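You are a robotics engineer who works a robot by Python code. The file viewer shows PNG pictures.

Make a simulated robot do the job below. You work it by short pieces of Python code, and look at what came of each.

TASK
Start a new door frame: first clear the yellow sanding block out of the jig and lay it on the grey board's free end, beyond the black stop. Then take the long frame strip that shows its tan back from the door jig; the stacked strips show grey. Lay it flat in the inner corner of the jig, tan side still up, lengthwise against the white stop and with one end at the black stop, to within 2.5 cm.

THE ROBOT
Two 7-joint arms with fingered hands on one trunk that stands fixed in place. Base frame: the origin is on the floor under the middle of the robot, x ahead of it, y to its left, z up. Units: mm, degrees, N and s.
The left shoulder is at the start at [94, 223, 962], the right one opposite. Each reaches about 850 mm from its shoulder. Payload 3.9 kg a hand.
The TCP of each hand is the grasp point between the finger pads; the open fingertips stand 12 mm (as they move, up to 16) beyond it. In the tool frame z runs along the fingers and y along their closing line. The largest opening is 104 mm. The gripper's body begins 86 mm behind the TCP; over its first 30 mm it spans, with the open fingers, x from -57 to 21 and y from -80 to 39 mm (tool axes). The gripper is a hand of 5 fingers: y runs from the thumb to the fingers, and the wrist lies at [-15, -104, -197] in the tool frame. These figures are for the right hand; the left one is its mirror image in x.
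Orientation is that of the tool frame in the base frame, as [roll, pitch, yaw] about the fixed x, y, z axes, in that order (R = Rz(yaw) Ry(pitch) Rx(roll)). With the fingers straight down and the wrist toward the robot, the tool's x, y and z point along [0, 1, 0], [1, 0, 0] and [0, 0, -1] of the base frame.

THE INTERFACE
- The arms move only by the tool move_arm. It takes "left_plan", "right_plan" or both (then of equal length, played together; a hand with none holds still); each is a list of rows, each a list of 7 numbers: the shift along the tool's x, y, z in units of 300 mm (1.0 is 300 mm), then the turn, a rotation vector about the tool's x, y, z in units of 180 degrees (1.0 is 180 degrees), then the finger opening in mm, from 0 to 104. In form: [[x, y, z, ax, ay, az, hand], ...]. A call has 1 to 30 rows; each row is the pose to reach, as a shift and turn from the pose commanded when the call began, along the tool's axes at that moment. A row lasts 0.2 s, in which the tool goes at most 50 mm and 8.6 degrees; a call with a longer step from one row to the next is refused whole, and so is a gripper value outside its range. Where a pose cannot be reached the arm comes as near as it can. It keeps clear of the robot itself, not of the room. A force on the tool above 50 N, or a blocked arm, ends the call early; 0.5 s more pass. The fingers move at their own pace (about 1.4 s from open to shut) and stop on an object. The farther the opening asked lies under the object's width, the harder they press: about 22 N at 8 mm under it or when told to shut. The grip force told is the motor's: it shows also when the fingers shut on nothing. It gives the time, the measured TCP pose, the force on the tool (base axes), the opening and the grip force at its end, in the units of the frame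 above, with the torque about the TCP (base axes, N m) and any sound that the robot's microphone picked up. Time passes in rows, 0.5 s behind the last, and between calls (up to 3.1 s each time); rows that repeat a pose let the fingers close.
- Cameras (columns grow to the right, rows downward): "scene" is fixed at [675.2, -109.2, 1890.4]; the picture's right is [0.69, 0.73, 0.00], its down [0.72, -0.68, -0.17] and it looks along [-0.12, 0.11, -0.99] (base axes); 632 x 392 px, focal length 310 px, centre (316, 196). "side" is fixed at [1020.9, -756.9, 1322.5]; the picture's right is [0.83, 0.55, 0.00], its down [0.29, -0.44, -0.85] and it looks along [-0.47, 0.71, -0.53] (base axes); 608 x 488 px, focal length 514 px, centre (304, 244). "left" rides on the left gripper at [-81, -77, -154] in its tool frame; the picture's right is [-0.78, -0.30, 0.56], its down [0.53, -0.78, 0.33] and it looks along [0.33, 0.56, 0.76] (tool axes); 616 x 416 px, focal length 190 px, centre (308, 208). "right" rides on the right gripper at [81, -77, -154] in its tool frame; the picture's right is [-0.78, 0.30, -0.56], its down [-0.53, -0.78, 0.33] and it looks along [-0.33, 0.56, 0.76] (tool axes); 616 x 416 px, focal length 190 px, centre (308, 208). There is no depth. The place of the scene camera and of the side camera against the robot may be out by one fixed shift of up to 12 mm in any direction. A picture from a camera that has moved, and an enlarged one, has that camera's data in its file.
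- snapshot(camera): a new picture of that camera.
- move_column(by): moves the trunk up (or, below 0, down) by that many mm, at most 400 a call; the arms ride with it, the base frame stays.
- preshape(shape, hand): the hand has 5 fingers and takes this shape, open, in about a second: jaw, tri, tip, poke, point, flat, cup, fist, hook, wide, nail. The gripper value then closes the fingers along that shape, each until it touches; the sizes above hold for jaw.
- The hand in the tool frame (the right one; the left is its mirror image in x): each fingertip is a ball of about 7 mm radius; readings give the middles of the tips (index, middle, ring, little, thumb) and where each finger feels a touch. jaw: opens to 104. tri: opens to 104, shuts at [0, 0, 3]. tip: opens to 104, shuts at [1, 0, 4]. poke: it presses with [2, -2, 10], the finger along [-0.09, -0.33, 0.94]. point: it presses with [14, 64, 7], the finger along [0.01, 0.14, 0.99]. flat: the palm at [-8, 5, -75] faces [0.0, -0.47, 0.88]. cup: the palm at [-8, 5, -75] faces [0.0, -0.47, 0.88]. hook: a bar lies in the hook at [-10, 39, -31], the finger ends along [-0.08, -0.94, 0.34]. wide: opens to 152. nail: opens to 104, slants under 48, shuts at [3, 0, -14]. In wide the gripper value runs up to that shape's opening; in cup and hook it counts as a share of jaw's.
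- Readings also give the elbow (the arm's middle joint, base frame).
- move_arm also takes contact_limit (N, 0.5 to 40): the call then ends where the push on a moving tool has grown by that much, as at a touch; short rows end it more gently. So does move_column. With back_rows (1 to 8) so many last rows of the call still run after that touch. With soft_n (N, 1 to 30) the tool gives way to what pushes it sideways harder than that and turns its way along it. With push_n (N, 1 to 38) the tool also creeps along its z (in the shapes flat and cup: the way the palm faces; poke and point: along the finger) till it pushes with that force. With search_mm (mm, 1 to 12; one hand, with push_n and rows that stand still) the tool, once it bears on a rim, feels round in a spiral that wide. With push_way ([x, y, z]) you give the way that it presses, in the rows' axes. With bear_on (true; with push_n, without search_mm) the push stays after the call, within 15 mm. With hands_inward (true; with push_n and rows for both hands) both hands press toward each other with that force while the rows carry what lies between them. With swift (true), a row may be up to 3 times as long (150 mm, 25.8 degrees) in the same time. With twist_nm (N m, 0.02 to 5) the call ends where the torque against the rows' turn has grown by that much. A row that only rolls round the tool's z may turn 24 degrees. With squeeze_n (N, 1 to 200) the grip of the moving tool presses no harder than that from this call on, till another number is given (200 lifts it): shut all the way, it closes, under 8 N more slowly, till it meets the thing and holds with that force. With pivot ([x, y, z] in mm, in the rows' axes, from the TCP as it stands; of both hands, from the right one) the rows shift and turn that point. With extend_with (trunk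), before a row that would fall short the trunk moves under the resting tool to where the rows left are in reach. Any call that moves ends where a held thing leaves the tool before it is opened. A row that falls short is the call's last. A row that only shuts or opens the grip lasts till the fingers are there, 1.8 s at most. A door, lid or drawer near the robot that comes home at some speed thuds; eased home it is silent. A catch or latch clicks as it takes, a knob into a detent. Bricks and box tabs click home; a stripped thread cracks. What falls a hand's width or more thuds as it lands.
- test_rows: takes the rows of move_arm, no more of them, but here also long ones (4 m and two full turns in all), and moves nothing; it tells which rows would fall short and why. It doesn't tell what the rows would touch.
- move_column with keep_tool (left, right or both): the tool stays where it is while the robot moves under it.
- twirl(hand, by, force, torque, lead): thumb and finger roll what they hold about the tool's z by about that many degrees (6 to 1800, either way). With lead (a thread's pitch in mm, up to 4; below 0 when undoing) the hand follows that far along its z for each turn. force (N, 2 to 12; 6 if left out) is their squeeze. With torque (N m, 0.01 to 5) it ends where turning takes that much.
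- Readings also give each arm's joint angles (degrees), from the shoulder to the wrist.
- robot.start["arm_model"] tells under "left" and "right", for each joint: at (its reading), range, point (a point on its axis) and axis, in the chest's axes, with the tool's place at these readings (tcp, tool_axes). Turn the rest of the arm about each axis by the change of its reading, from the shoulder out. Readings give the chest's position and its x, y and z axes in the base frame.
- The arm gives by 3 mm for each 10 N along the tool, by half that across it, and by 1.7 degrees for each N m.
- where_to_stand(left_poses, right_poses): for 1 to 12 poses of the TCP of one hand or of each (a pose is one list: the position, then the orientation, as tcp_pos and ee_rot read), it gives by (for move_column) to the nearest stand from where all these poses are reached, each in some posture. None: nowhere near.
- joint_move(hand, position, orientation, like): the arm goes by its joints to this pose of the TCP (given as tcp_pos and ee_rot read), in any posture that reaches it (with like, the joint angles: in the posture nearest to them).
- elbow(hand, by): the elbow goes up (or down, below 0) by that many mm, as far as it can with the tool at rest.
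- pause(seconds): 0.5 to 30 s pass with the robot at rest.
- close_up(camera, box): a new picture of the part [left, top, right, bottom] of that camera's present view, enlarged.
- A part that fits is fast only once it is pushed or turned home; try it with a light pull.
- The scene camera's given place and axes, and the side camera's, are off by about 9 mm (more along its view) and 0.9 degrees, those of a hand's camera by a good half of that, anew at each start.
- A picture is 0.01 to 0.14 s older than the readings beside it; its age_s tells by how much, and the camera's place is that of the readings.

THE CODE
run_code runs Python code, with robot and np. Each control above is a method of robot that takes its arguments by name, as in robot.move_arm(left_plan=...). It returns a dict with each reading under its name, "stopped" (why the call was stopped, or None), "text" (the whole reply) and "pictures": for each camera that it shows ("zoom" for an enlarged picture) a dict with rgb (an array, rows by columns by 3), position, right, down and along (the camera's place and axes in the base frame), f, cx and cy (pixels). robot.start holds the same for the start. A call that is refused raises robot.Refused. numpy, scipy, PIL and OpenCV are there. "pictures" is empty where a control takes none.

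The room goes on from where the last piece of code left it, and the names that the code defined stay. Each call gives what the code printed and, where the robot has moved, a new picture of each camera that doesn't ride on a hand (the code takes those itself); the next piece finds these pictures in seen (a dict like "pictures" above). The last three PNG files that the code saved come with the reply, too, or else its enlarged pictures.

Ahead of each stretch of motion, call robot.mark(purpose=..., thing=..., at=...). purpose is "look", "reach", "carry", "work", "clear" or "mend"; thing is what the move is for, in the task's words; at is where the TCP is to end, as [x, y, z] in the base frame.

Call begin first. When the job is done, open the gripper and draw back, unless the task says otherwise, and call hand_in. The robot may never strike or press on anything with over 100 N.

Request:
begin()

```text
The code runs in /workdir/runs/start0.
t: 0.0
left_tcp_pos: [531.3, 165.3, 1042.5]
left_ee_rot: [-179.9, -0.1, 90.0]
left_ft_force: [0.6, -0.3, -0.4]
left_wrist_torque: [0.0, 0.0, 0.0]
left_opening: 103.7
left_grip_force: 0.1
left_shape: jaw
left_fingertips: [[-6.3, 58.0, 3.4], [11.1, 59.2, 3.6], [28.5, 59.5, 0.3], [43.7, 57.1, -18.2], [-0.3, -59.1, 1.8]]
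left_joint angles: [120.8, 34.7, -52.6, 100.2, 73.5, -115.4, 55.4]
left_elbow: [358.9, 397.8, 1036.9]
right_tcp_pos: [466.1, -192.6, 1011.9]
right_ee_rot: [-179.9, 0.0, 90.0]
right_ft_force: [-0.5, 0.2, 0.4]
right_wrist_torque: [-0.02, -0.03, 0.0]
right_opening: 103.5
right_grip_force: 0.0
right_shape: jaw
right_fingertips: [[6.5, 57.5, 2.4], [-11.5, 58.7, 4.2], [-28.4, 59.5, -0.1], [-43.4, 57.1, -19.2], [0.5, -59.1, 1.4]]
right_joint angles: [120.0, 45.5, -51.8, 117.1, 83.3, -115.3, 64.4]
right_elbow: [326.2, -445.0, 1028.3]
trunk travel left (down, up): [-100.0, 291.0]
chest position: [58.5, -0.6, 972.6]
chest axes: [[0.9545, 0.0004, -0.2982], [-0.0004, 1.0, 0.0002], [0.2982, -0.0001, 0.9545]]
at 0 s; pictures: scene, side
```

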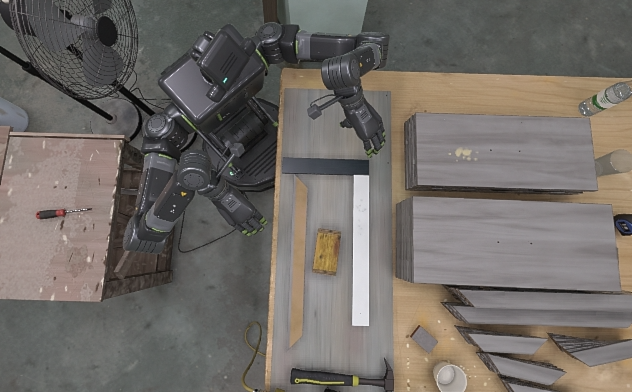

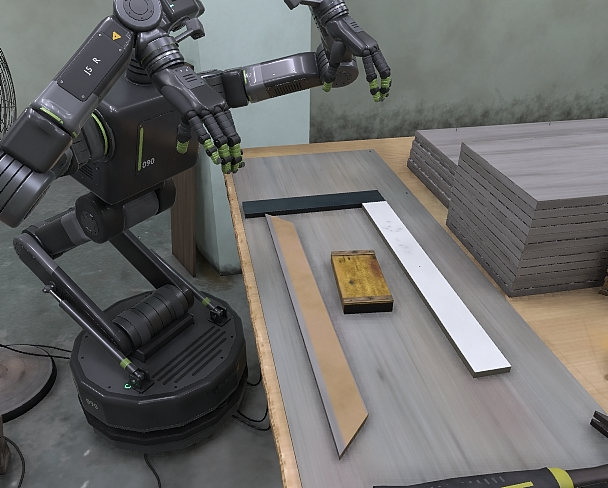

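```python
import numpy as np, cv2
from PIL import Image
print(robot.start.keys())
for k,v in robot.start['pictures'].items():
    print(k,{a:(b if a!='rgb' else b.shape) for a,b in v.items()})
print(robot.start['arm_model'])
z1=robot.close_up(camera='scene',box=[260,80,420,240])
z2=robot.close_up(camera='scene',box=[260,220,420,380])
z3=robot.close_up(camera='side',box=[220,130,440,330])
for z in (z1,z2,z3):
    print({a:(b if a!='rgb' else b.shape) for a,b in z['pictures']['zoom'].items()})
```

```text
dict_keys(['stopped', 'text', 't', 'left_tcp_pos', 'left_ee_rot', 'left_ft_force', 'left_wrist_torque', 'left_opening', 'left_grip_force', 'left_shape', 'left_fingertips', 'left_joint angles', 'left_elbow', 'right_tcp_pos', 'right_ee_rot', 'right_ft_force', 'right_wrist_torque', 'right_opening', 'right_grip_force', 'right_shape', 'right_fingertips', 'right_joint angles', 'right_elbow', 'trunk travel left (down, up)', 'chest position', 'chest axes', 'pictures', 'arm_model'])
scene {'position': array([ 675.2, -109.2, 1890.4]), 'right': array([0.6863, 0.7273, 0.    ]), 'down': array([ 0.7172, -0.6768, -0.1658]), 'along': array([-0.1206,  0.1138, -0.9862]), 'f': 309.6, 'cx': 316.0, 'cy': 196.0, 'age_s': 0.038, 'rgb': (392, 632, 3)}
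right {'position': array([ 389.6, -110. , 1166. ]), 'right': array([ 0.2956, -0.7772,  0.5555]), 'down': array([-0.7777, -0.5335, -0.3327]), 'along': array([ 0.5549, -0.3337, -0.7621]), 'f': 190.2, 'cx': 308.0, 'cy': 208.0, 'age_s': 0.025, 'rgb': (416, 616, 3)}
left {'position': array([ 455.1,   83.6, 1196.5]), 'right': array([-0.2968, -0.776 , -0.5566]), 'down': array([-0.7779,  0.5345, -0.3304]), 'along': array([ 0.5539,  0.335 , -0.7622]), 'f': 190.2, 'cx': 308.0, 'cy': 208.0, 'age_s': 0.041, 'rgb': (416, 616, 3)}
side {'position': array([1020.9, -756.9, 1322.5]), 'right': array([0.833 , 0.5532, 0.    ]), 'down': array([ 0.2914, -0.4388, -0.85  ]), 'along': array([-0.4703,  0.7081, -0.5268]), 'f': 513.8, 'cx': 304.0, 'cy': 244.0, 'age_s': 0.037, 'rgb': (488, 608, 3)}
{'left': {'at': [120.8, 34.71, -52.64, 100.2, 73.54, -115.37, 55.41], 'range': [[-66.0, 170.0], [-23.0, 147.0], [-147.0, 147.0], [2.0, 144.0], [-164.0, 164.0], [-115.0, 115.0], [-172.0, 172.0]], 'point': [[37.1, 153.7, 0.0], [37.1, 223.3, 0.0], [106.4, 279.2, 41.5], [269.5, 396.7, 153.6], [278.8, 333.7, 229.1], [268.5, 180.7, 366.1], [313.3, 180.8, 334.2]], 'axis': [[-0.0001, -1.0, 0.0002], [-0.5145, 0.0002, 0.8575], [-0.7049, -0.5695, -0.4228], [0.7052, -0.499, -0.5037], [0.0501, 0.7437, -0.6666], [-0.4784, -0.568, -0.6697], [-0.8137, -0.0002, 0.5813]], 'slides': [False, False, False, False, False, False, False], 'tcp': [427.3, 165.8, 209.3], 'tool_axes': [[-0.0004, 1.0, -0.0002], [0.954, 0.0004, 0.3], [0.3, -0.0001, -0.954]]}, 'right': {'at': [119.97, 45.51, -51.81, 117.05, 83.29, -115.33, 64.38], 'range': [[-66.0, 170.0], [-23.0, 147.0], [-147.0, 147.0], [2.0, 144.0], [-164.0, 164.0], [-115.0, 115.0], [-172.0, 172.0]], 'point': [[37.1, -153.3, 0.1], [37.1, -222.8, 0.1], [96.6, -293.0, 34.7], [239.1, -445.5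, 131.7], [239.8, -374.3, 200.2], [215.1, -206.7, 316.8], [259.9, -206.8, 284.8]], 'axis': [[-0.0001, -1.0, 0.0002], [0.5021, -0.0002, -0.8648], [0.606, -0.7133, 0.352], [-0.7761, -0.4331, 0.4583], [-0.1202, 0.8151, 0.5667], [0.5242, -0.4327, 0.7335], [0.8135, -0.0005, -0.5816]], 'slides': [False, False, False, False, False, False, False], 'tcp': [373.9, -191.8, 159.9], 'tool_axes': [[0.0006, 1.0, 0.0], [0.9541, -0.0006, 0.2996], [0.2996, -0.0002, -0.9541]]}}
{'position': array([ 675.2, -109.2, 1890.4]), 'right': array([0.6863, 0.7273, 0.    ]), 'down': array([ 0.7172, -0.6768, -0.1658]), 'along': array([-0.1206,  0.1138, -0.9862]), 'f': 758.6, 'cx': 257.2, 'cy': 284.2, 'age_s': 0.038, 'rgb': (392, 632, 3)}
{'position': array([ 675.2, -109.2, 1890.4]), 'right': array([0.6863, 0.7273, 0.    ]), 'down': array([ 0.7172, -0.6768, -0.1658]), 'along': array([-0.1206,  0.1138, -0.9862]), 'f': 758.6, 'cx': 257.2, 'cy': -58.8, 'age_s': 0.038, 'rgb': (392, 632, 3)}
{'position': array([1020.9, -756.9, 1322.5]), 'right': array([0.833 , 0.5532, 0.    ]), 'down': array([ 0.2914, -0.4388, -0.85  ]), 'along': array([-0.4703,  0.7081, -0.5268]), 'f': 1253.7, 'cx': 240.6, 'cy': 278.2, 'age_s': 0.037, 'rgb': (488, 608, 3)}
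at 0 s; pictures: 002_zoom.png, 003_zoom.png, 004_zoom.png
```

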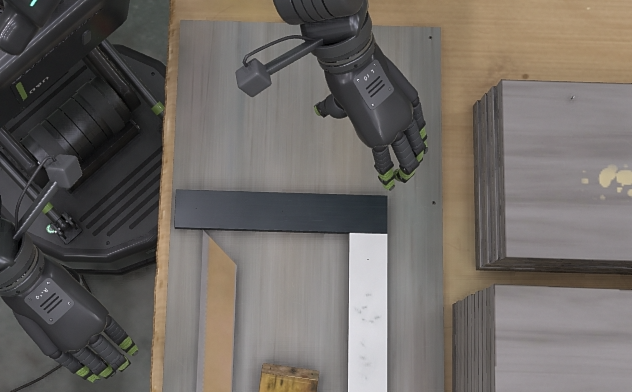

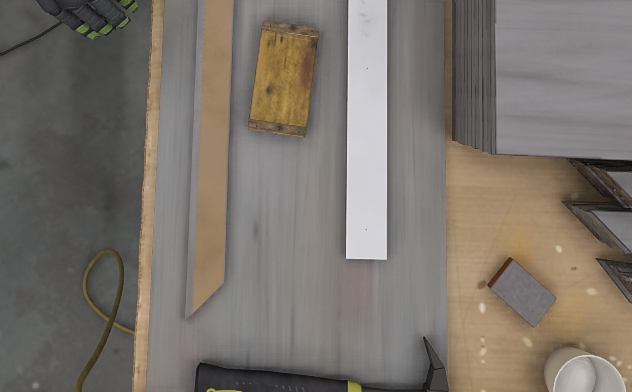

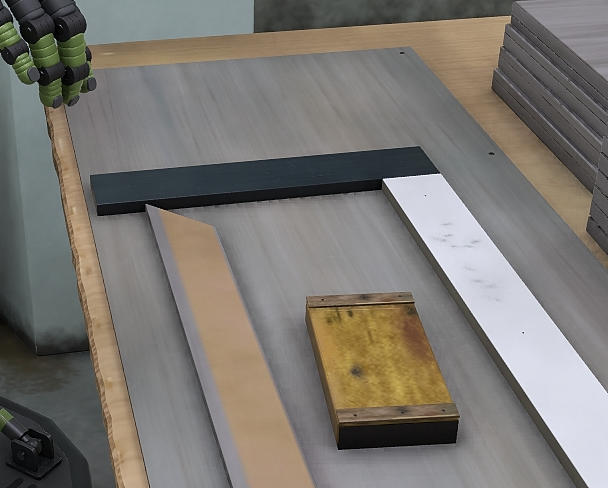

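```python
Z={}
def cu(name,cam,box):
    z=robot.close_up(camera=cam,box=box)['pictures']['zoom']; Z[name]=z
    print(name,z['f'],z['cx'],z['cy'],z['rgb'].shape)
    return z
cu('sc_blk','scene',[274,218,379,283])
cu('sd_blk','side',[311,240,412,321])
cu('sc_top','scene',[274,140,379,205])
```

```text
sc_blk 1863.6 252.8 -132.0 (392, 632, 3)
sd_blk 3093.0 -42.1 24.3 (488, 608, 3)
sc_top 1863.6 252.8 337.4 (392, 632, 3)
at 0 s; pictures: 005_zoom.png, 006_zoom.png, 007_zoom.png
```

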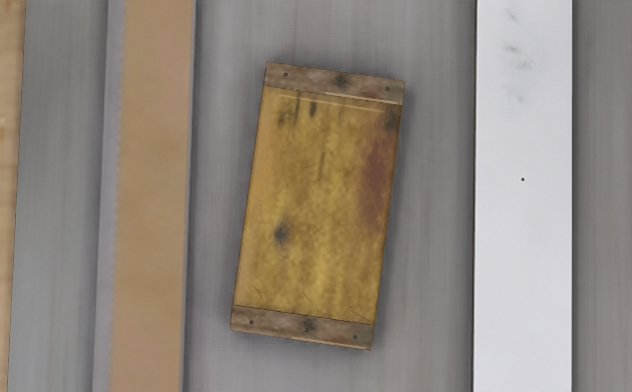

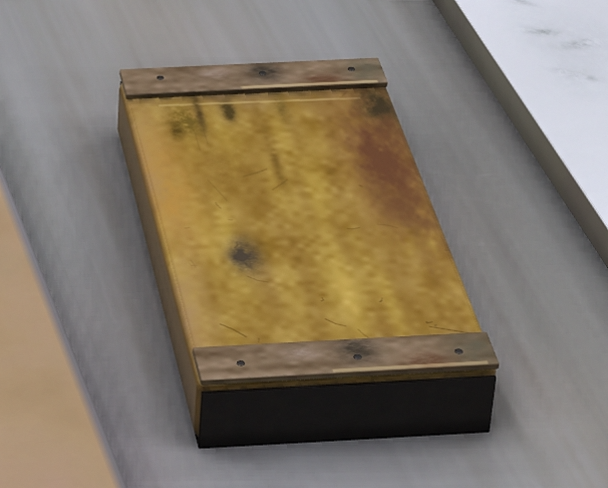

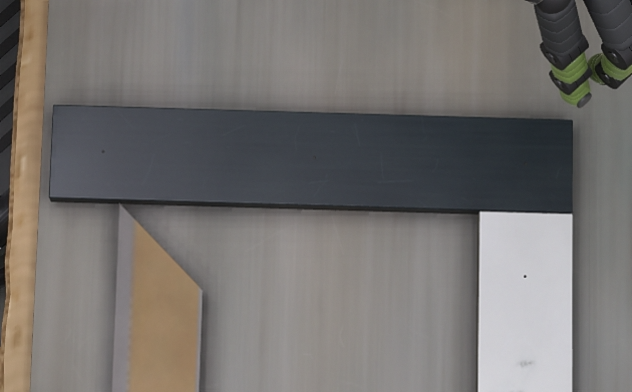

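```python
cu('sc_bot','scene',[274,300,379,365])
cu('sd_bot','side',[296,385,397,466])
cu('sd_top','side',[230,175,331,256])
```

```text
sc_bot 1863.6 252.8 -625.6 (392, 632, 3)
sd_bot 3093.0 48.2 -848.6 (488, 608, 3)
sd_top 3093.0 445.5 415.6 (488, 608, 3)
at 0 s; pictures: 008_zoom.png, 009_zoom.png, 010_zoom.png
```

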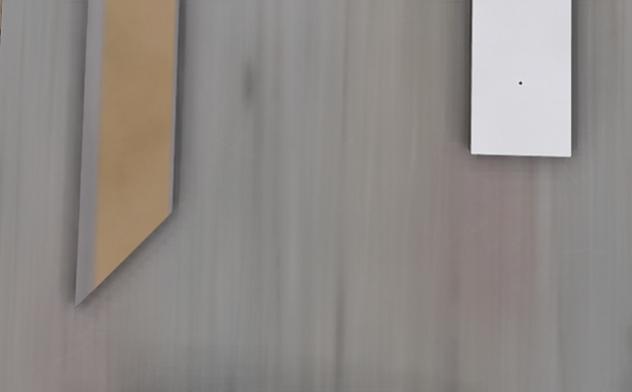

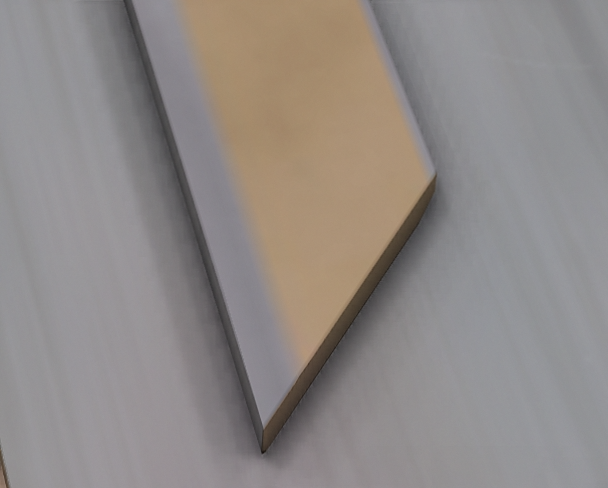

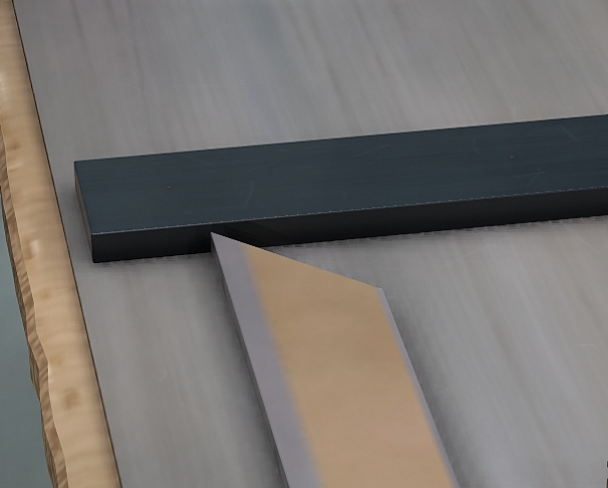

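```python
cu('sd_cor','side',[320,140,421,221])
cu('sd_wend','side',[435,320,536,401])
for c in ('left','right'):
    Image.fromarray(robot.start['pictures'][c]['rgb']).resize((1232,832),Image.LANCZOS).save(f'st_{c}.png')
Image.fromarray(np.hstack([Z['sd_cor']['rgb'],Z['sd_wend']['rgb']])).save('two.png')
```

```text
sd_cor 3093.0 -96.3 626.3 (488, 608, 3)
sd_wend 3093.0 -788.6 -457.3 (488, 608, 3)
at 0 s; pictures: st_left.png, st_right.png, two.png
```

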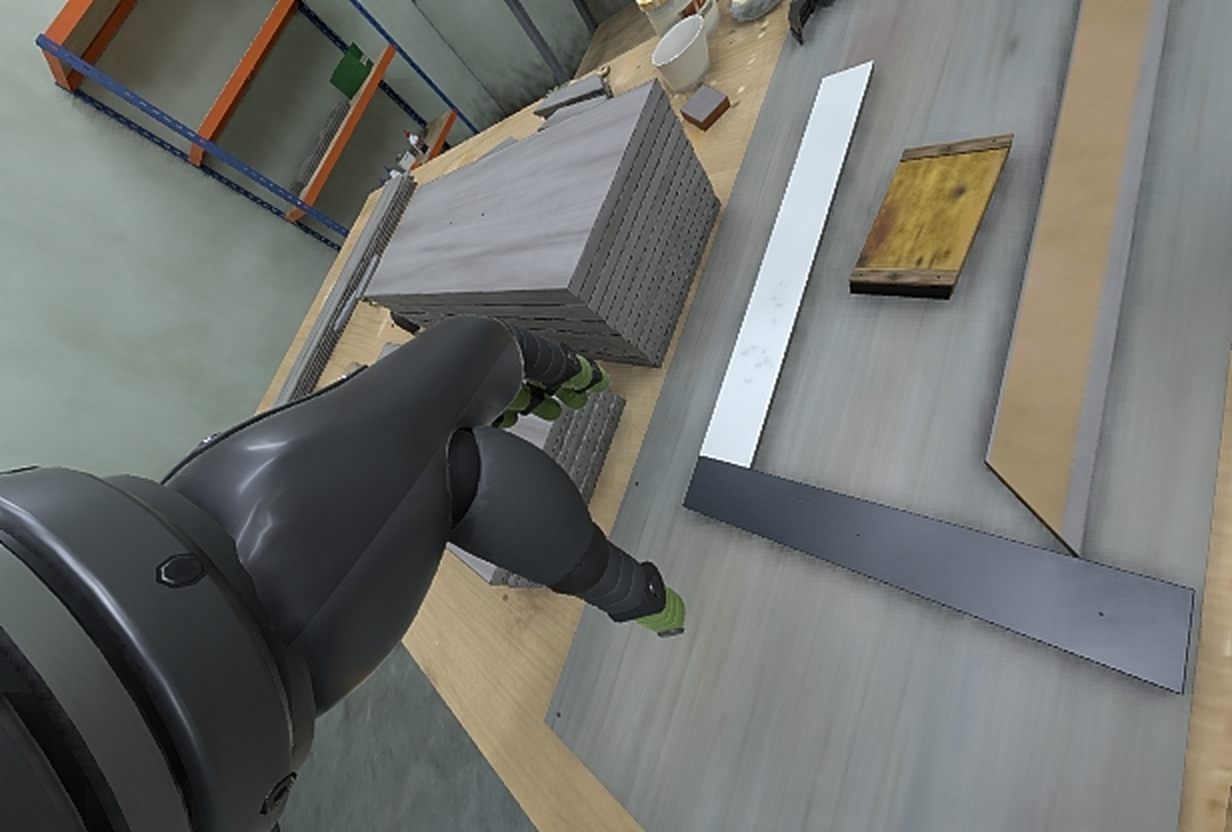

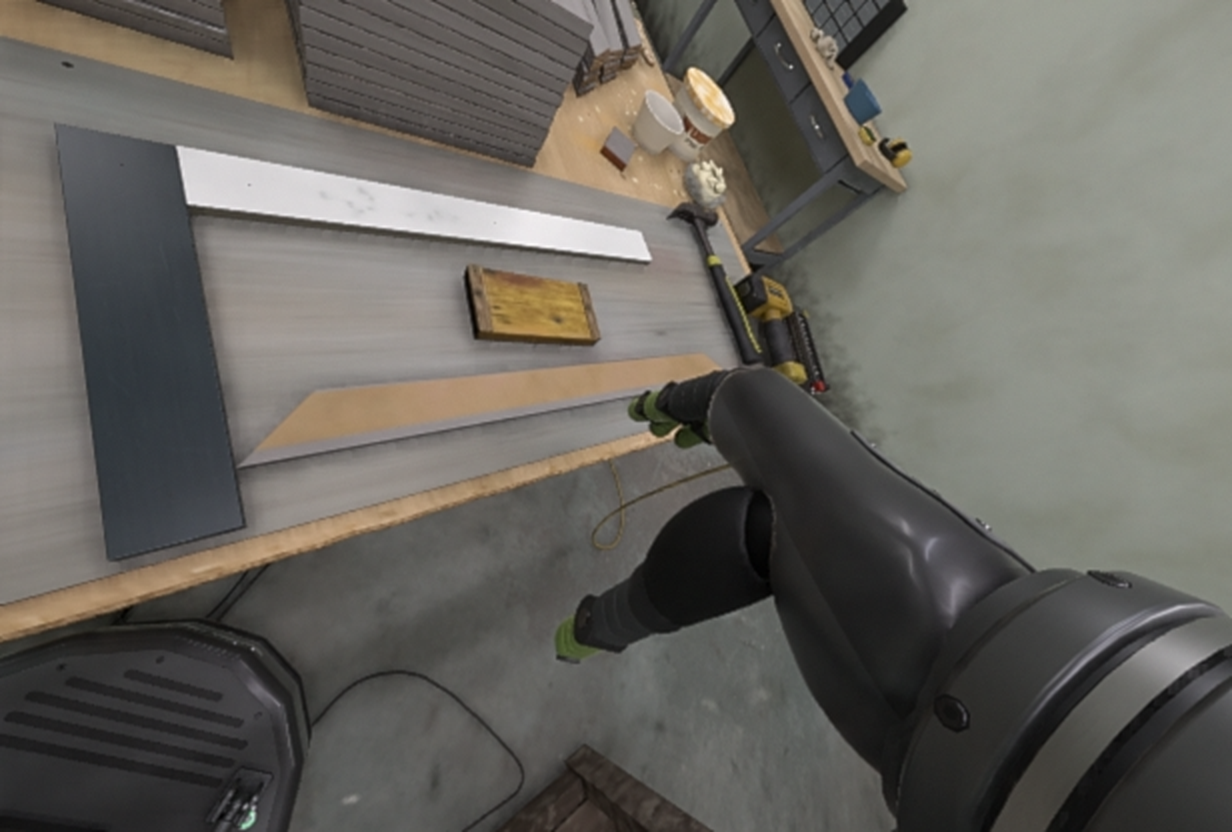

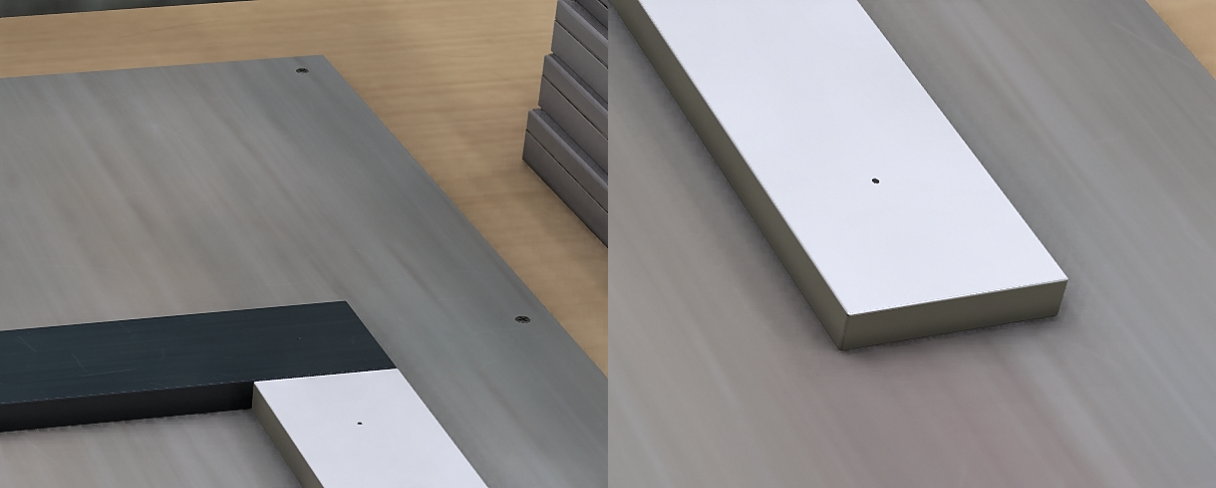

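```python
cu('L_a','left',[330,200,484,304])
cu('L_b','left',[470,220,616,360])
cu('L_c','left',[390,20,590,155])
```

```text
L_a 760.7 -88.0 32.0 (416, 616, 3)
L_b 565.1 -299.2 -35.7 (416, 616, 3)
L_c 585.7 -252.6 579.1 (416, 616, 3)
at 0 s; pictures: 013_zoom.png, 014_zoom.png, 015_zoom.png
```

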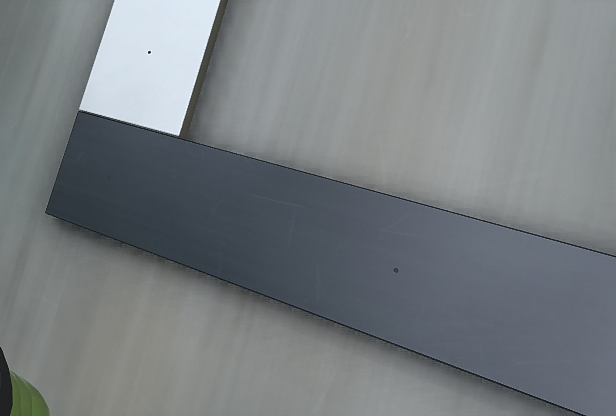

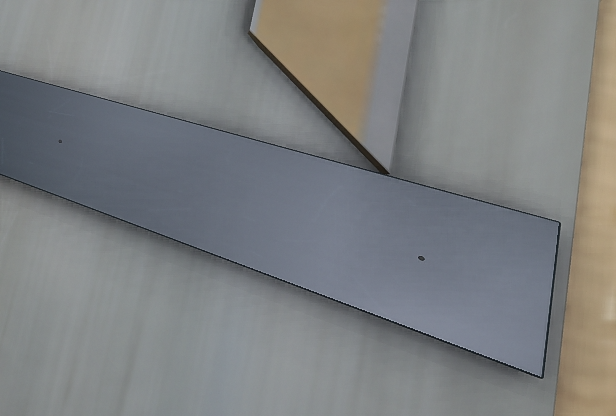

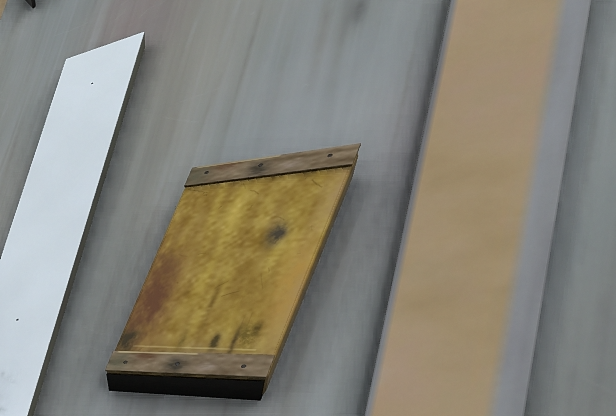

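```python
cu('R_a','right',[0,20,154,124])
cu('R_b','right',[30,185,184,289])
cu('R_c','right',[220,100,374,204])
```

```text
R_a 760.7 1232.0 752.0 (416, 616, 3)
R_b 760.7 1112.0 92.0 (416, 616, 3)
R_c 760.7 352.0 432.0 (416, 616, 3)
at 0 s; pictures: 016_zoom.png, 017_zoom.png, 018_zoom.png
```

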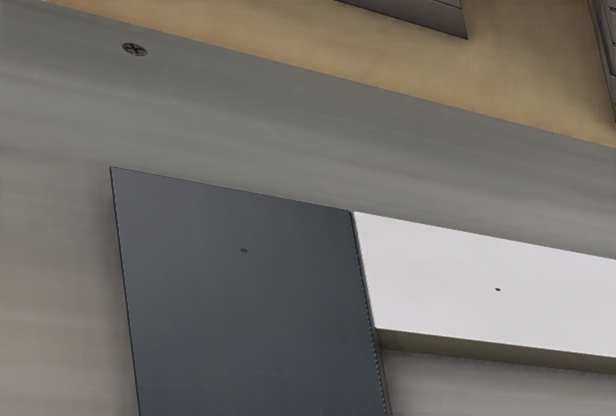

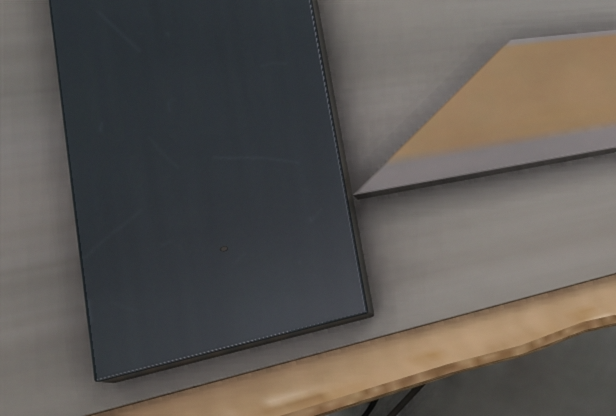

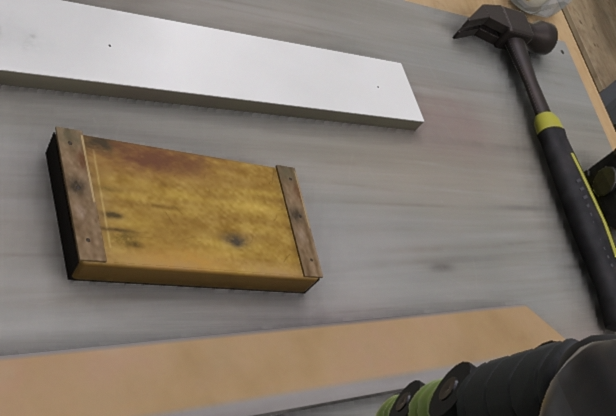

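```python
from scipy.optimize import least_squares
from scipy.spatial.transform import Rotation as Rot
Z['z1']=z1['pictures']['zoom']; Z['z2']=z2['pictures']['zoom']; Z['z3']=z3['pictures']['zoom']
obs={
'K1':{'sc_top':(53,105),'sd_top':(74,161),'L_b':(543,378),'R_b':(96,380)},
'K2':{'sc_top':(50,197),'sd_top':(92,234),'L_b':(560,223),'R_b':(366,313)},
'K3':{'sc_top':(573,120),'sd_cor':(345,301),'L_a':(46,213),'R_a':(110,167)},
'K4':{'sc_top':(572,213),'sd_cor':(397,369),'L_a':(79,110),'R_a':(354,212)},
'W1':{'sc_top':(480,211),'sd_cor':(255,382),'L_a':(179,135),'R_a':(376,328)},
'W1b':{'sd_cor':(252,408),'R_a':(382,348)},
'Wn1':{'sc_top':(525,276),'sd_cor':(360,423),'L_a':(149,52),'R_a':(498,289)},
'Wn2':{'sc_blk':(523,179),'L_c':(17,320),'R_c':(110,45)},
'Wn3':{'sc_bot':(520,83),'sd_wend':(267,181),'L_c':(92,84),'R_c':(378,87)},
'W2':{'sc_bot':(471,153),'sd_wend':(240,315),'L_c':(144,32),'R_c':(423,122)},
'W3':{'sc_bot':(571,156),'sd_wend':(459,279),'L_c':(66,59),'R_c':(402,63)},
'S1':{'sc_top':(119,204),'sd_top':(211,232),'R_b':(355,195)},
'S2':{'sc_top':(202,291),'sd_top':(383,289),'L_b':(250,31),'R_b':(511,41)},
'S3':{'sc_bot':(172,211),'sd_bot':(436,175),'R_c':(527,306)},
'S4':{'sc_bot':(76,305),'sd_bot':(263,428)},
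'Bn1':{'sc_blk':(286,74),'sd_blk':(160,77),'L_c':(244,366),'R_c':(88,240)},
'Bn2':{'sc_blk':(388,89),'sd_blk':(351,69),'L_c':(124,362),'R_c':(70,143)},
'Bn3':{'sc_blk':(251,322),'sd_blk':(240,363),'L_c':(329,155),'R_c':(311,260)},
'Bn4':{'sc_blk':(355,337),'sd_blk':(458,351),'L_c':(205,172),'R_c':(288,177)},
'B1':{'sc_blk':(267,62),'sd_blk':(120,70)},
'B2':{'sc_blk':(405,81),'sd_blk':(379,58)},
'B3':{'sc_blk':(230,328),'sd_blk':(199,380)},
'B4':{'sc_blk':(371,349),'sd_blk':(498,363)},
'Scr':{'sd_cor':(522,319),'R_a':(134,49),'z1':(433,202)},
'Scr2':{'sd_cor':(302,70),'z1':(431,38)},
'Bd2':{'sd_cor':(323,55),'z1':(441,27)},
}
def camof(n):
    if n.startswith('sc') or n in('z1','z2'): return 'scene'
    if n.startswith('sd') or n=='z3': return 'side'
    return 'left' if n.startswith('L') else 'right'
cams=['scene','side','left','right']
def axes(z): return np.array([z['right'],z['down'],z['along']],float).T
def corrected(n,C,z=None):
    z=z or Z[n]; c=C[camof(n)]
    A=axes(z); u,s,vt=np.linalg.svd(A); A=u@vt
    return np.array(z['position'])+A@c[:3], A@Rot.from_rotvec(np.radians(c[3:])).as_matrix()
def proj(n,P,C):
    z=Z[n]; p,A=corrected(n,C); q=A.T@(np.array(P)-p)
    return np.array([z['cx']+z['f']*q[0]/q[2], z['cy']+z['f']*q[1]/q[2]])
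def ray(n,uv,C):
    z=Z[n]; p,A=corrected(n,C); d=A@np.array([(uv[0]-z['cx'])/z['f'],(uv[1]-z['cy'])/z['f'],1]); return p,d/np.linalg.norm(d)
def tri(o,C):
    M=np.zeros((3,3));b=np.zeros(3)
    for n,uv in o.items():
        p,d=ray(n,uv,C); Q=np.eye(3)-np.outer(d,d); M+=Q;b+=Q@p
    return np.linalg.solve(M,b)
def onz(n,uv,zz,C):
    p,d=ray(n,uv,C); return p+d*(zz-p[2])/d[2]
C0={c:np.zeros(6) for c in cams}
def BA(obs,extra=None):
    names=list(obs)
    x0=np.concatenate([np.zeros(24)]+[tri(obs[k],C0) for k in names])
    def un(x): return {c:x[6*i:6*i+6] for i,c in enumerate(cams)},{k:x[24+3*i:27+3*i] for i,k in enumerate(names)}
    def res(x):
        C,P=un(x); r=[]
        for k in names:
            for n,uv in obs[k].items(): r+=list((proj(n,P[k],C)-np.array(uv)-0.0)/1.2)
        for c in cams:
            s=(9,0.6) if c in('scene','side') else (3,0.33)
            r+=list(C[c][:3]/s[0])+list(C[c][3:]/s[1])
        flat=[P[k][2] for k in('K1','K2','K3','K4','W1','W2','W3','Wn1','Wn2','Wn3')]
        r+=list((np.array(flat)-np.mean(flat))/0.5)
        if extra: r+=extra(C,P)
        return np.array(r)
    s=least_squares(res,x0,loss='soft_l1'); C,P=un(s.x)
    cov=np.linalg.inv(s.jac.T@s.jac)
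    return C,P,s,cov
C,P,s,cov=BA(obs)
np.set_printoptions(precision=1,suppress=True,linewidth=150)
for c in cams: print(c,C[c].round(2))
for i,k in enumerate(P): print(k,P[k],np.sqrt(np.diag(cov))[24+3*i:27+3*i],[ (n,np.round(proj(n,P[k],C)-np.array(uv),1).tolist()) for n,uv in obs[k].items()])
```

```text
scene [-9.5  2.8  0.8 -0.7 -0.5  0.2]
side [-13.   -4.8  -4.7   0.    0.8  -0. ]
left [ 1.7  4.2  4.5 -0.1 -0.2  0. ]
right [ 2.7 -5.4 -1.6 -0.1 -0.4 -0.3]
K1 [361.5   0.  819.3] [4.5 3.5 5.6] [('sc_top', [0.7, 0.6]), ('sd_top', [0.7, -0.0]), ('L_b', [-0.0, -0.0]), ('R_b', [0.0, 1.1])]
K2 [400.8 -39.4 819. ] [4.3 3.5 5.6] [('sc_top', [-0.5, 0.3]), ('sd_top', [0.2, -0.2]), ('L_b', [0.0, 0.1]), ('R_b', [-0.0, -0.1])]
K3 [579.3 216.6 819.1] [4.2 4.5 5.6] [('sc_top', [-0.6, -1.1]), ('sd_cor', [0.2, -0.1]), ('L_a', [-0.2, -0.1]), ('R_a', [0.2, -0.0])]
K4 [619.6 176.2 819. ] [4.2 4.3 5.6] [('sc_top', [0.4, 0.4]), ('sd_cor', [-0.2, -0.3]), ('L_a', [0.4, -0.5]), ('R_a', [-0.3, -0.0])]
W1 [581.6 137.8 819.1] [4.1 4.1 5.6] [('sc_top', [0.1, 0.6]), ('sd_cor', [-0.7, 0.2]), ('L_a', [-0.2, 0.4]), ('R_a', [0.1, -0.7])]
W1b [581.1 138.4 808.2] [4.1 4.1 5.7] [('sd_cor', [-0.2, 0.2]), ('R_a', [0.0, -0.2])]
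Wn1 [627.2 129.9 819.4] [4.1 4.1 5.6] [('sc_top', [0.5, 0.0]), ('sd_cor', [0.0, 0.3]), ('L_a', [0.1, 0.3]), ('R_a', [0.0, 0.3])]
Wn2 [778.5 -22.1 819.3] [4.5 3.8 5.6] [('sc_blk', [0.2, 0.2]), ('L_c', [-0.2, -0.1]), ('R_c', [-0.3, 0.5])]
Wn3 [ 929.6 -174.3  819.3] [5.2 4.1 5.6] [('sc_bot', [0.3, -0.6]), ('sd_wend', [-0.1, 0.3]), ('L_c', [-0.3, -0.6]), ('R_c', [-0.2, 0.2])]
W2 [ 937.3 -219.8  818.9] [5.3 4.2 5.6] [('sc_bot', [-0.2, -0.1]), ('sd_wend', [-0.0, -0.1]), ('L_c', [-0.4, -0.1]), ('R_c', [1.0, -0.3])]
W3 [ 975.7 -181.6  819.2] [5.5 4.2 5.6] [('sc_bot', [-0.6, 0.3]), ('sd_wend', [0.2, -0.1]), ('L_c', [-0.4, -0.2]), ('R_c', [-1.1, 0.4])]
S1 [431.3 -12.1 816.6] [4.2 3.5 5.6] [('sc_top', [0.0, -0.4]), ('sd_top', [-0.2, 0.1]), ('R_b', [0.1, -0.2])]
S2 [503.  -12.2 816.2] [4.  3.5 5.6] [('sc_top', [0.3, -0.4]), ('sd_top', [-1.0, 0.5]), ('L_b', [0.1, -1.0]), ('R_b', [-0.4, -0.7])]
S3 [ 848.  -359.6  816.7] [4.9 4.6 5.6] [('sc_bot', [0.1, 0.9]), ('sd_bot', [-0.4, -0.0]), ('R_c', [-1.9, -2.3])]
S4 [ 847.3 -430.1  815.8] [5.  5.  5.7] [('sc_bot', [0.2, 0.1]), ('sd_bot', [-0.1, -0.0])]
Bn1 [643.4 -79.2 830.5] [4.  3.5 5.5] [('sc_blk', [-0.6, 0.2]), ('sd_blk', [-0.2, -0.0]), ('L_c', [-0.6, 0.3]), ('R_c', [0.2, -0.2])]
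Bn2 [689.  -43.1 830.3] [4.1 3.6 5.5] [('sc_blk', [-0.6, -0.2]), ('sd_blk', [0.6, 0.0]), ('L_c', [0.7, 0.3]), ('R_c', [-0.0, -0.2])]
Bn3 [ 729.1 -187.1  830.3] [4.3 3.8 5.5] [('sc_blk', [0.3, -0.2]), ('sd_blk', [0.1, 0.0]), ('L_c', [0.4, 0.4]), ('R_c', [0.6, -0.2])]
Bn4 [ 774.5 -150.8  830.3] [4.4 3.8 5.5] [('sc_blk', [0.3, -0.4]), ('sd_blk', [0.6, -0.3]), ('L_c', [0.5, 0.9]), ('R_c', [2.2, 1.6])]
B1 [631.3 -81.9 830.2] [4.  3.6 5.5] [('sc_blk', [0.1, 0.0]), ('sd_blk', [-0.1, -0.0])]
B2 [692.9 -32.7 830.1] [4.1 3.7 5.5] [('sc_blk', [0.4, 0.2]), ('sd_blk', [-0.2, -0.0])]
B3 [ 723.2 -198.2  829.4] [4.3 3.8 5.5] [('sc_blk', [-0.6, -0.2]), ('sd_blk', [0.3, 0.0])]
B4 [ 785.1 -149.3  829.8] [4.5 3.8 5.5] [('sc_blk', [-0.4, -0.1]), ('sd_blk', [0.2, 0.0])]
Scr [632.9 262.1 807.8] [4.3 4.9 5.7] [('sd_cor', [0.0, -0.4]), ('R_a', [-0.0, 0.4]), ('z1', [1.0, 0.2])]
Scr2 [449.6 440.6 809.4] [5.  6.8 5.9] [('sd_cor', [0.2, 0.0]), ('z1', [-0.6, -0.2])]
Bd2 [448.  465.1 808.2] [5. 7. 6.] [('sd_cor', [0.1, 0.0]), ('z1', [-0.2, -0.1])]
at 0 s; pictures: none, as the robot has not moved
```

```python
def jig(P):
    U=(P['W2']-P['W1'])+(P['W3']-P['K4']); U[2]=0; U/=np.linalg.norm(U); V=np.array([-U[1],U[0],0]); O=P['W1'].copy(); O[2]=0
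    return O,U,V
O,U,V=jig(P)
def J(p): p=np.array(p,float); return np.array([(p-O)@U,(p-O)@V,p[2]])
def B(u,v,z): return O+u*U+v*V+np.array([0,0,z])
print(O,U.round(4),V.round(4),np.degrees(np.arctan2(V[1],V[0])))
for k in P: print(k,J(P[k]))
zb=808
print('board corner',J(onz('z1',(181,20),zb,C)), J(onz('z1',(167,230),zb,C)))
for n,uv,t,b in [('sd_bot',(263,453),'S4',0),('sd_blk',(198,447),'B3',0),('sd_blk',(490,431),'B4',0),('sd_wend',(235,350),'W2',0),('sd_top',(93,262),'K2',0)]:
    zs=np.arange(795,830,0.1); e=[np.linalg.norm(proj(n,[P[t][0],P[t][1],q],C)-uv) for q in zs]; i=np.argmin(e); print(t,'thick',P[t][2]-zs[i],zs[i],e[i])
Z['sc']=robot.start['pictures']['scene']; Z['sd']=robot.start['pictures']['side']
print('stack corner',J(tri({'sc':(412,287),'sd':(537,201)},C)),J(tri({'sc':(412,196),'sd':(462,142)},C)), J(tri({'sc':(415,112),'sd':(417,131)},C)))
print('stack foot',J(onz('sc',(395,277),zb-3,C)))
def Rm(e): return Rot.from_euler('xyz',e,degrees=True)
def pose(p,yaw): return list(map(float,p))+[180.,0.,float(yaw)]
bc=(P['B1']+P['B2']+P['B3']+P['B4'])/4
bd=(P['Bn3']+P['Bn4']-P['Bn1']-P['Bn2']); byaw=np.degrees(np.arctan2(bd[1],bd[0]))+180
print(bc,J(bc),byaw)
ps=[pose([bc[0],bc[1],826],byaw),pose(B(-180,-110,826),byaw),pose(B(295,-186,820),135),pose(B(300,-30,820),135)]
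print(ps)
print(robot.where_to_stand(right_poses=ps))
```

```text
[581.6 137.8   0. ] [ 0.7 -0.7  0. ] [0.7 0.7 0. ] 44.85523220733358
K1 [ -57.5 -253.2  819.3]
K2 [  -1.9 -253.1  819. ]
K3 [-57.5  54.  819.1]
K4 [ -0.4  54.1 819. ]
W1 [  0.    0.  819.1]
W1b [ -0.7   0.1 808.2]
Wn1 [ 37.8  26.8 819.4]
Wn2 [252.2  26.8 819.3]
Wn3 [466.8  26.6 819.3]
W2 [504.4  -0.  818.9]
W3 [504.4  54.1 819.2]
S1 [   0.3 -212.3  816.6]
S2 [  51.  -161.5  816.2]
S3 [ 540.5 -161.9  816.7]
S4 [ 590.  -212.1  815.8]
Bn1 [ 197.4 -109.2  830.5]
Bn2 [204.  -51.5 830.3]
Bn3 [ 334.4 -124.5  830.3]
Bn4 [340.7 -66.8 830.3]
B1 [ 190.9 -119.7  830.2]
B2 [199.4 -41.3 830.1]
B3 [ 338.1 -136.6  829.4]
B4 [347.1 -58.2 829.8]
Scr [-51.9 124.1 807.8]
Scr2 [-307.7  120.   809.4]
Bd2 [-326.3  136.2  808.2]
board corner [-328.1 -259.2  808. ] [   0.1 -265.2  808. ]
S4 thick 7.443446444519168 808.400000000003 1.8447838724537984
B3 thick 22.20509037868169 807.2000000000028 2.9050497067591903
B4 thick 22.689770634063507 807.1000000000028 0.40090336963451395
W2 thick 10.715384088995052 808.200000000003 3.8705319526735953
K2 thick 11.145689047277187 807.9000000000029 0.8460536968084199
stack corner [354.8 146.4 988.4] [ 96.1 155.  983. ] [-204.4  198.   897.8]
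stack foot [347.2 145.  805. ]
[ 708.1 -115.5  829.9] [268.8 -89.  829.9] 128.44580201386168
[[708.1124984452492, -115.5201461673295, 826.0, 180.0, 0.0, 128.44580201386168], [376.6151030335918, 187.82481702156522, 826.0, 180.0, 0.0, 128.44580201386168], [657.7653767356682, -202.50263986207187, 820.0, 180.0, 0.0, 135.0], [771.8789857681438, -96.01750365244268, 820.0, 180.0, 0.0, 135.0]]
{'stopped': None, 'text': 'by: None', 'by': None, 'pictures': {}}
at 0 s; pictures: scene, side
```

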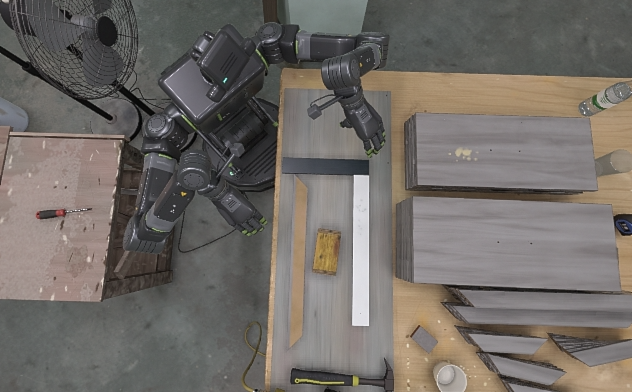

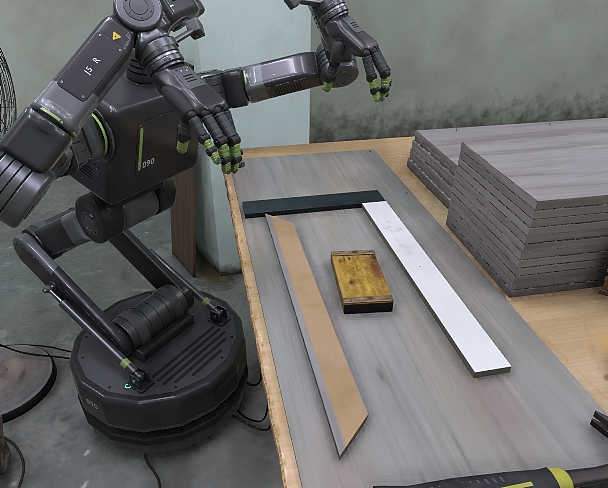

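```python
for p in ps: print(np.round(p), 'R',robot.where_to_stand(right_poses=[p])['by'],'L',robot.where_to_stand(left_poses=[p])['by'])
for u in (-110,-140,-180):
  for v in (-170,-110,-40):
    print(u,v,B(u,v,826),[ (y,robot.where_to_stand(right_poses=[pose(B(u,v,826),y)])['by']) for y in (128,145,160,180,200,225)])
```

```text
[ 708. -116.  826.  180.    0.  128.] R -100.0 L None
[377. 188. 826. 180.   0. 128.] R 0.0 L 100.0
[ 658. -203.  820.  180.    0.  135.] R 0.0 L None
[772. -96. 820. 180.   0. 135.] R -100.0 L None
-110 -170 [383.5  95.9 826. ] [(128, 0.0), (145, 0.0), (160, 0.0), (180, 0.0), (200, 0.0), (225, 0.0)]
-110 -110 [426.  138.2 826. ] [(128, 0.0), (145, 0.0), (160, 0.0), (180, 0.0), (200, 0.0), (225, -100.0)]
-110 -40 [475.6 187.6 826. ] [(128, 0.0), (145, 0.0), (160, 0.0), (180, 0.0), (200, 0.0), (225, 0.0)]
-140 -170 [362.3 117.2 826. ] [(128, 0.0), (145, 0.0), (160, 0.0), (180, 0.0), (200, 0.0), (225, 0.0)]
-140 -110 [404.8 159.5 826. ] [(128, 0.0), (145, 0.0), (160, 0.0), (180, 0.0), (200, 0.0), (225, -100.0)]
-140 -40 [454.5 208.8 826. ] [(128, 0.0), (145, 0.0), (160, 0.0), (180, 0.0), (200, 0.0), (225, 0.0)]
-180 -170 [334.1 145.5 826. ] [(128, 0.0), (145, 0.0), (160, 0.0), (180, 0.0), (200, 0.0), (225, 0.0)]
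-180 -110 [376.6 187.8 826. ] [(128, 0.0), (145, 0.0), (160, 0.0), (180, 0.0), (200, 0.0), (225, -100.0)]
-180 -40 [426.2 237.2 826. ] [(128, 0.0), (145, 0.0), (160, 0.0), (180, 100.0), (200, 100.0), (225, None)]
at 0 s; pictures: scene, side
```

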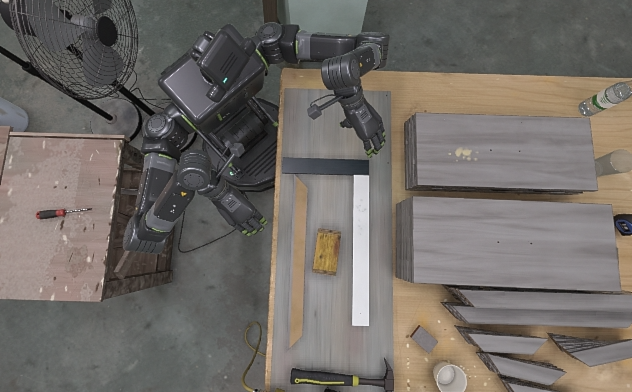

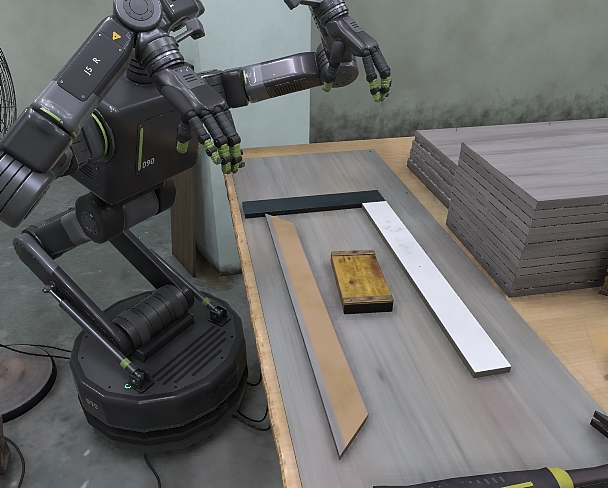

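```python
far=[ps[0],ps[2],ps[3]]
print(robot.where_to_stand(right_poses=far)['by'])
for u in (-140,-160,-180):
  for v in (-150,-110,-70,-30,10):
    print(u,v,B(u,v,826),[ (y,robot.where_to_stand(right_poses=far+[pose(B(u,v,826),y)])['by']) for y in (128,135,150,165,180,225)])
```

```text
-100.0
-140 -150 [376.5 131.3 826. ] [(128, None), (135, None), (150, None), (165, None), (180, -100.0), (225, -100.0)]
-140 -110 [404.8 159.5 826. ] [(128, None), (135, None), (150, None), (165, -100.0), (180, -100.0), (225, -100.0)]
-140 -70 [433.2 187.7 826. ] [(128, -100.0), (135, -100.0), (150, -100.0), (165, -100.0), (180, -100.0), (225, None)]
-140 -30 [461.5 215.9 826. ] [(128, -100.0), (135, -100.0), (150, -100.0), (165, -100.0), (180, -100.0), (225, None)]
-140 10 [489.9 244.1 826. ] [(128, None), (135, None), (150, None), (165, None), (180, None), (225, None)]
-160 -150 [362.4 145.4 826. ] [(128, None), (135, None), (150, None), (165, None), (180, None), (225, -100.0)]
-160 -110 [390.7 173.6 826. ] [(128, None), (135, None), (150, None), (165, -100.0), (180, -100.0), (225, -100.0)]
-160 -70 [419.1 201.9 826. ] [(128, None), (135, -100.0), (150, -100.0), (165, -100.0), (180, -100.0), (225, None)]
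-160 -30 [447.4 230.1 826. ] [(128, -100.0), (135, -100.0), (150, -100.0), (165, None), (180, None), (225, None)]
-160 10 [475.8 258.3 826. ] [(128, None), (135, None), (150, None), (165, None), (180, None), (225, None)]
-180 -150 [348.3 159.6 826. ] [(128, None), (135, None), (150, None), (165, None), (180, None), (225, -100.0)]
-180 -110 [376.6 187.8 826. ] [(128, None), (135, None), (150, None), (165, None), (180, -100.0), (225, -100.0)]
-180 -70 [405. 216. 826.] [(128, None), (135, None), (150, -100.0), (165, -100.0), (180, -100.0), (225, None)]
-180 -30 [433.3 244.3 826. ] [(128, None), (135, None), (150, None), (165, None), (180, None), (225, None)]
-180 10 [461.7 272.5 826. ] [(128, None), (135, None), (150, None), (165, None), (180, None), (225, None)]
at 0 s; pictures: scene, side
```

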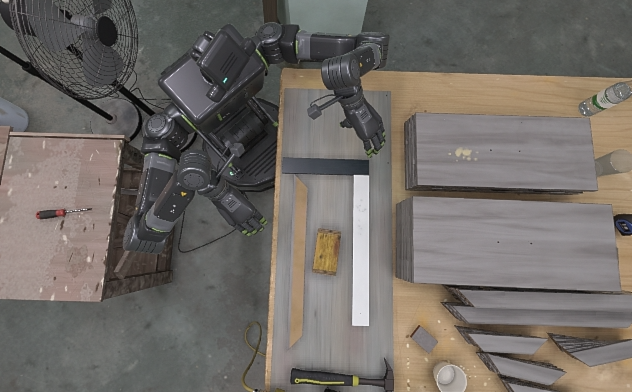

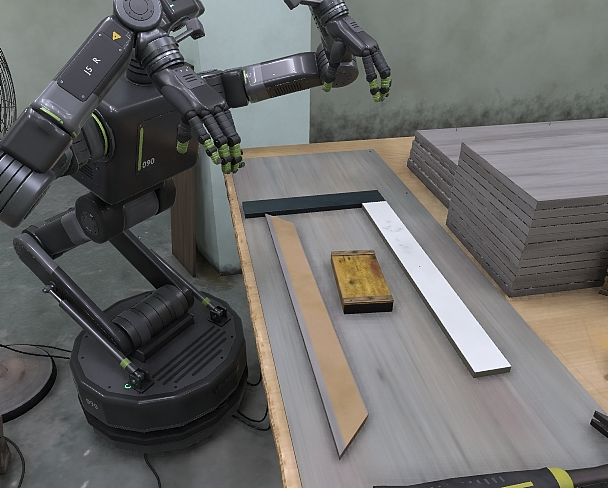

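```python
AM=robot.start['arm_model']
def fk(hand,q,ch_p,ch_A,allpts=False):
    m=AM[hand]; R=np.eye(3); t=np.zeros(3); pts=[]
    for i in range(7):
        a=np.array(m['axis'][i]); a=a/np.linalg.norm(a); p=np.array(m['point'][i])
        pts.append(R@p+t)
        Ri=Rot.from_rotvec(a*np.radians(q[i]-m['at'][i])).as_matrix()
        t=R@(p-Ri@p)+t; R=R@Ri
    A=np.array(ch_A).T
    tcp=A@(R@np.array(m['tcp'])+t)+ch_p; T=A@R@np.array(m['tool_axes']).T
    if allpts: return tcp,T,[A@x+ch_p for x in pts]
    return tcp,T
st=robot.start
chp=np.array(st['chest position']); chA=np.array(st['chest axes'])
print(fk('right',st['right_joint angles'],chp,chA,True))
def ik(hand,p,Rt,q0,chp,chA,w=0.02):
    rg=np.array(AM[hand]['range'])
    def r(q):
        t,T=fk(hand,q,chp,chA); u,s_,vt=np.linalg.svd(T); T=u@vt
        return np.concatenate([t-p,np.degrees(Rot.from_matrix(Rt.T@T).as_rotvec())*4,w*(q-q0)])
    s=least_squares(r,np.clip(q0,rg[:,0]+.01,rg[:,1]-.01),bounds=(rg[:,0],rg[:,1])); return s.x,s.fun[:6]
for p in ps:
    q,e=ik('right',np.array(p[:3]),Rm(p[3:]).as_matrix(),np.array(st['right_joint angles']),chp,chA)
    print(np.round(p),q,e,fk('right',q,chp,chA,True)[2][3])
def row(p0,R0,p,R,op):
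    return list(map(float,np.concatenate([R0.inv().apply(np.array(p)-p0)/300,(R0.inv()*R).as_rotvec()/np.pi,[op]])))
p0=np.array(st['right_tcp_pos']); R0=Rm(st['right_ee_rot'])
seq=[pose([708,-115,890],128.4),ps[0],pose([708,-115,870],128.4),pose(B(-170,-110,870),135),pose(B(-170,-110,826),135),pose(B(-170,-110,880),135),pose(B(295,-186,880),135),ps[2],pose(B(295,-186,850),135),pose(B(300,-45,820),135)]
print(robot.test_rows(right_plan=[row(p0,R0,s_[:3],Rm(s_[3:]),104) for s_ in seq])['text'])
```

```text
(array([ 463. , -192. , 1013.9]), array([[-0.,  1.,  0.],
       [ 1.,  0.,  0.],
       [ 0.,  0., -1.]]), [array([  94. , -153.9,  961.6]), array([  94. , -223.4,  961.6]), array([ 161.2, -293.6,  976.9]), array([ 326.2, -446. , 1027.1]), array([ 347.1, -374.7, 1092.2]), array([ 358. , -207.1, 1210.9]), array([ 391.3, -207.1, 1167. ])])
[ 708. -116.  826.  180.    0.  128.] [ 99.   25.8 -61.7  67.6  73.8 -72.5  -1.4] [-0.  0.  0. -0. -0.  0.] [ 395.  -349.8  927.8]
[377. 188. 826. 180.   0. 128.] [106.1  -7.2 -77.9 108.8  56.9 -92.3  73.1] [ 0. -0.  0.  0.  0. -0.] [ 416.6 -163.1  959.9]
[ 658. -203.  820.  180.    0.  135.] [ 92.5  40.6 -55.   80.3  81.1 -76.1 -11.4] [-0.  0.  0.  0. -0.  0.] [ 347.8 -424.2  907.1]
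[772. -96. 820. 180.   0. 135.] [104.8   8.5 -58.3  30.3  78.2 -70.1 -28.2] [-0.1 -0.  -0.  -0.  -0.   0. ] [ 420.7 -254.7  958.2]
every row is in reach
right fingertips at the last pose, as now bent (base frame): [[797.0, -61.0, 818.0], [810.0, -72.0, 817.0], [822.0, -84.0, 821.0], [831.0, -96.0, 840.0], [719.0, -148.0, 819.0]]
at 0 s; pictures: scene, side
```

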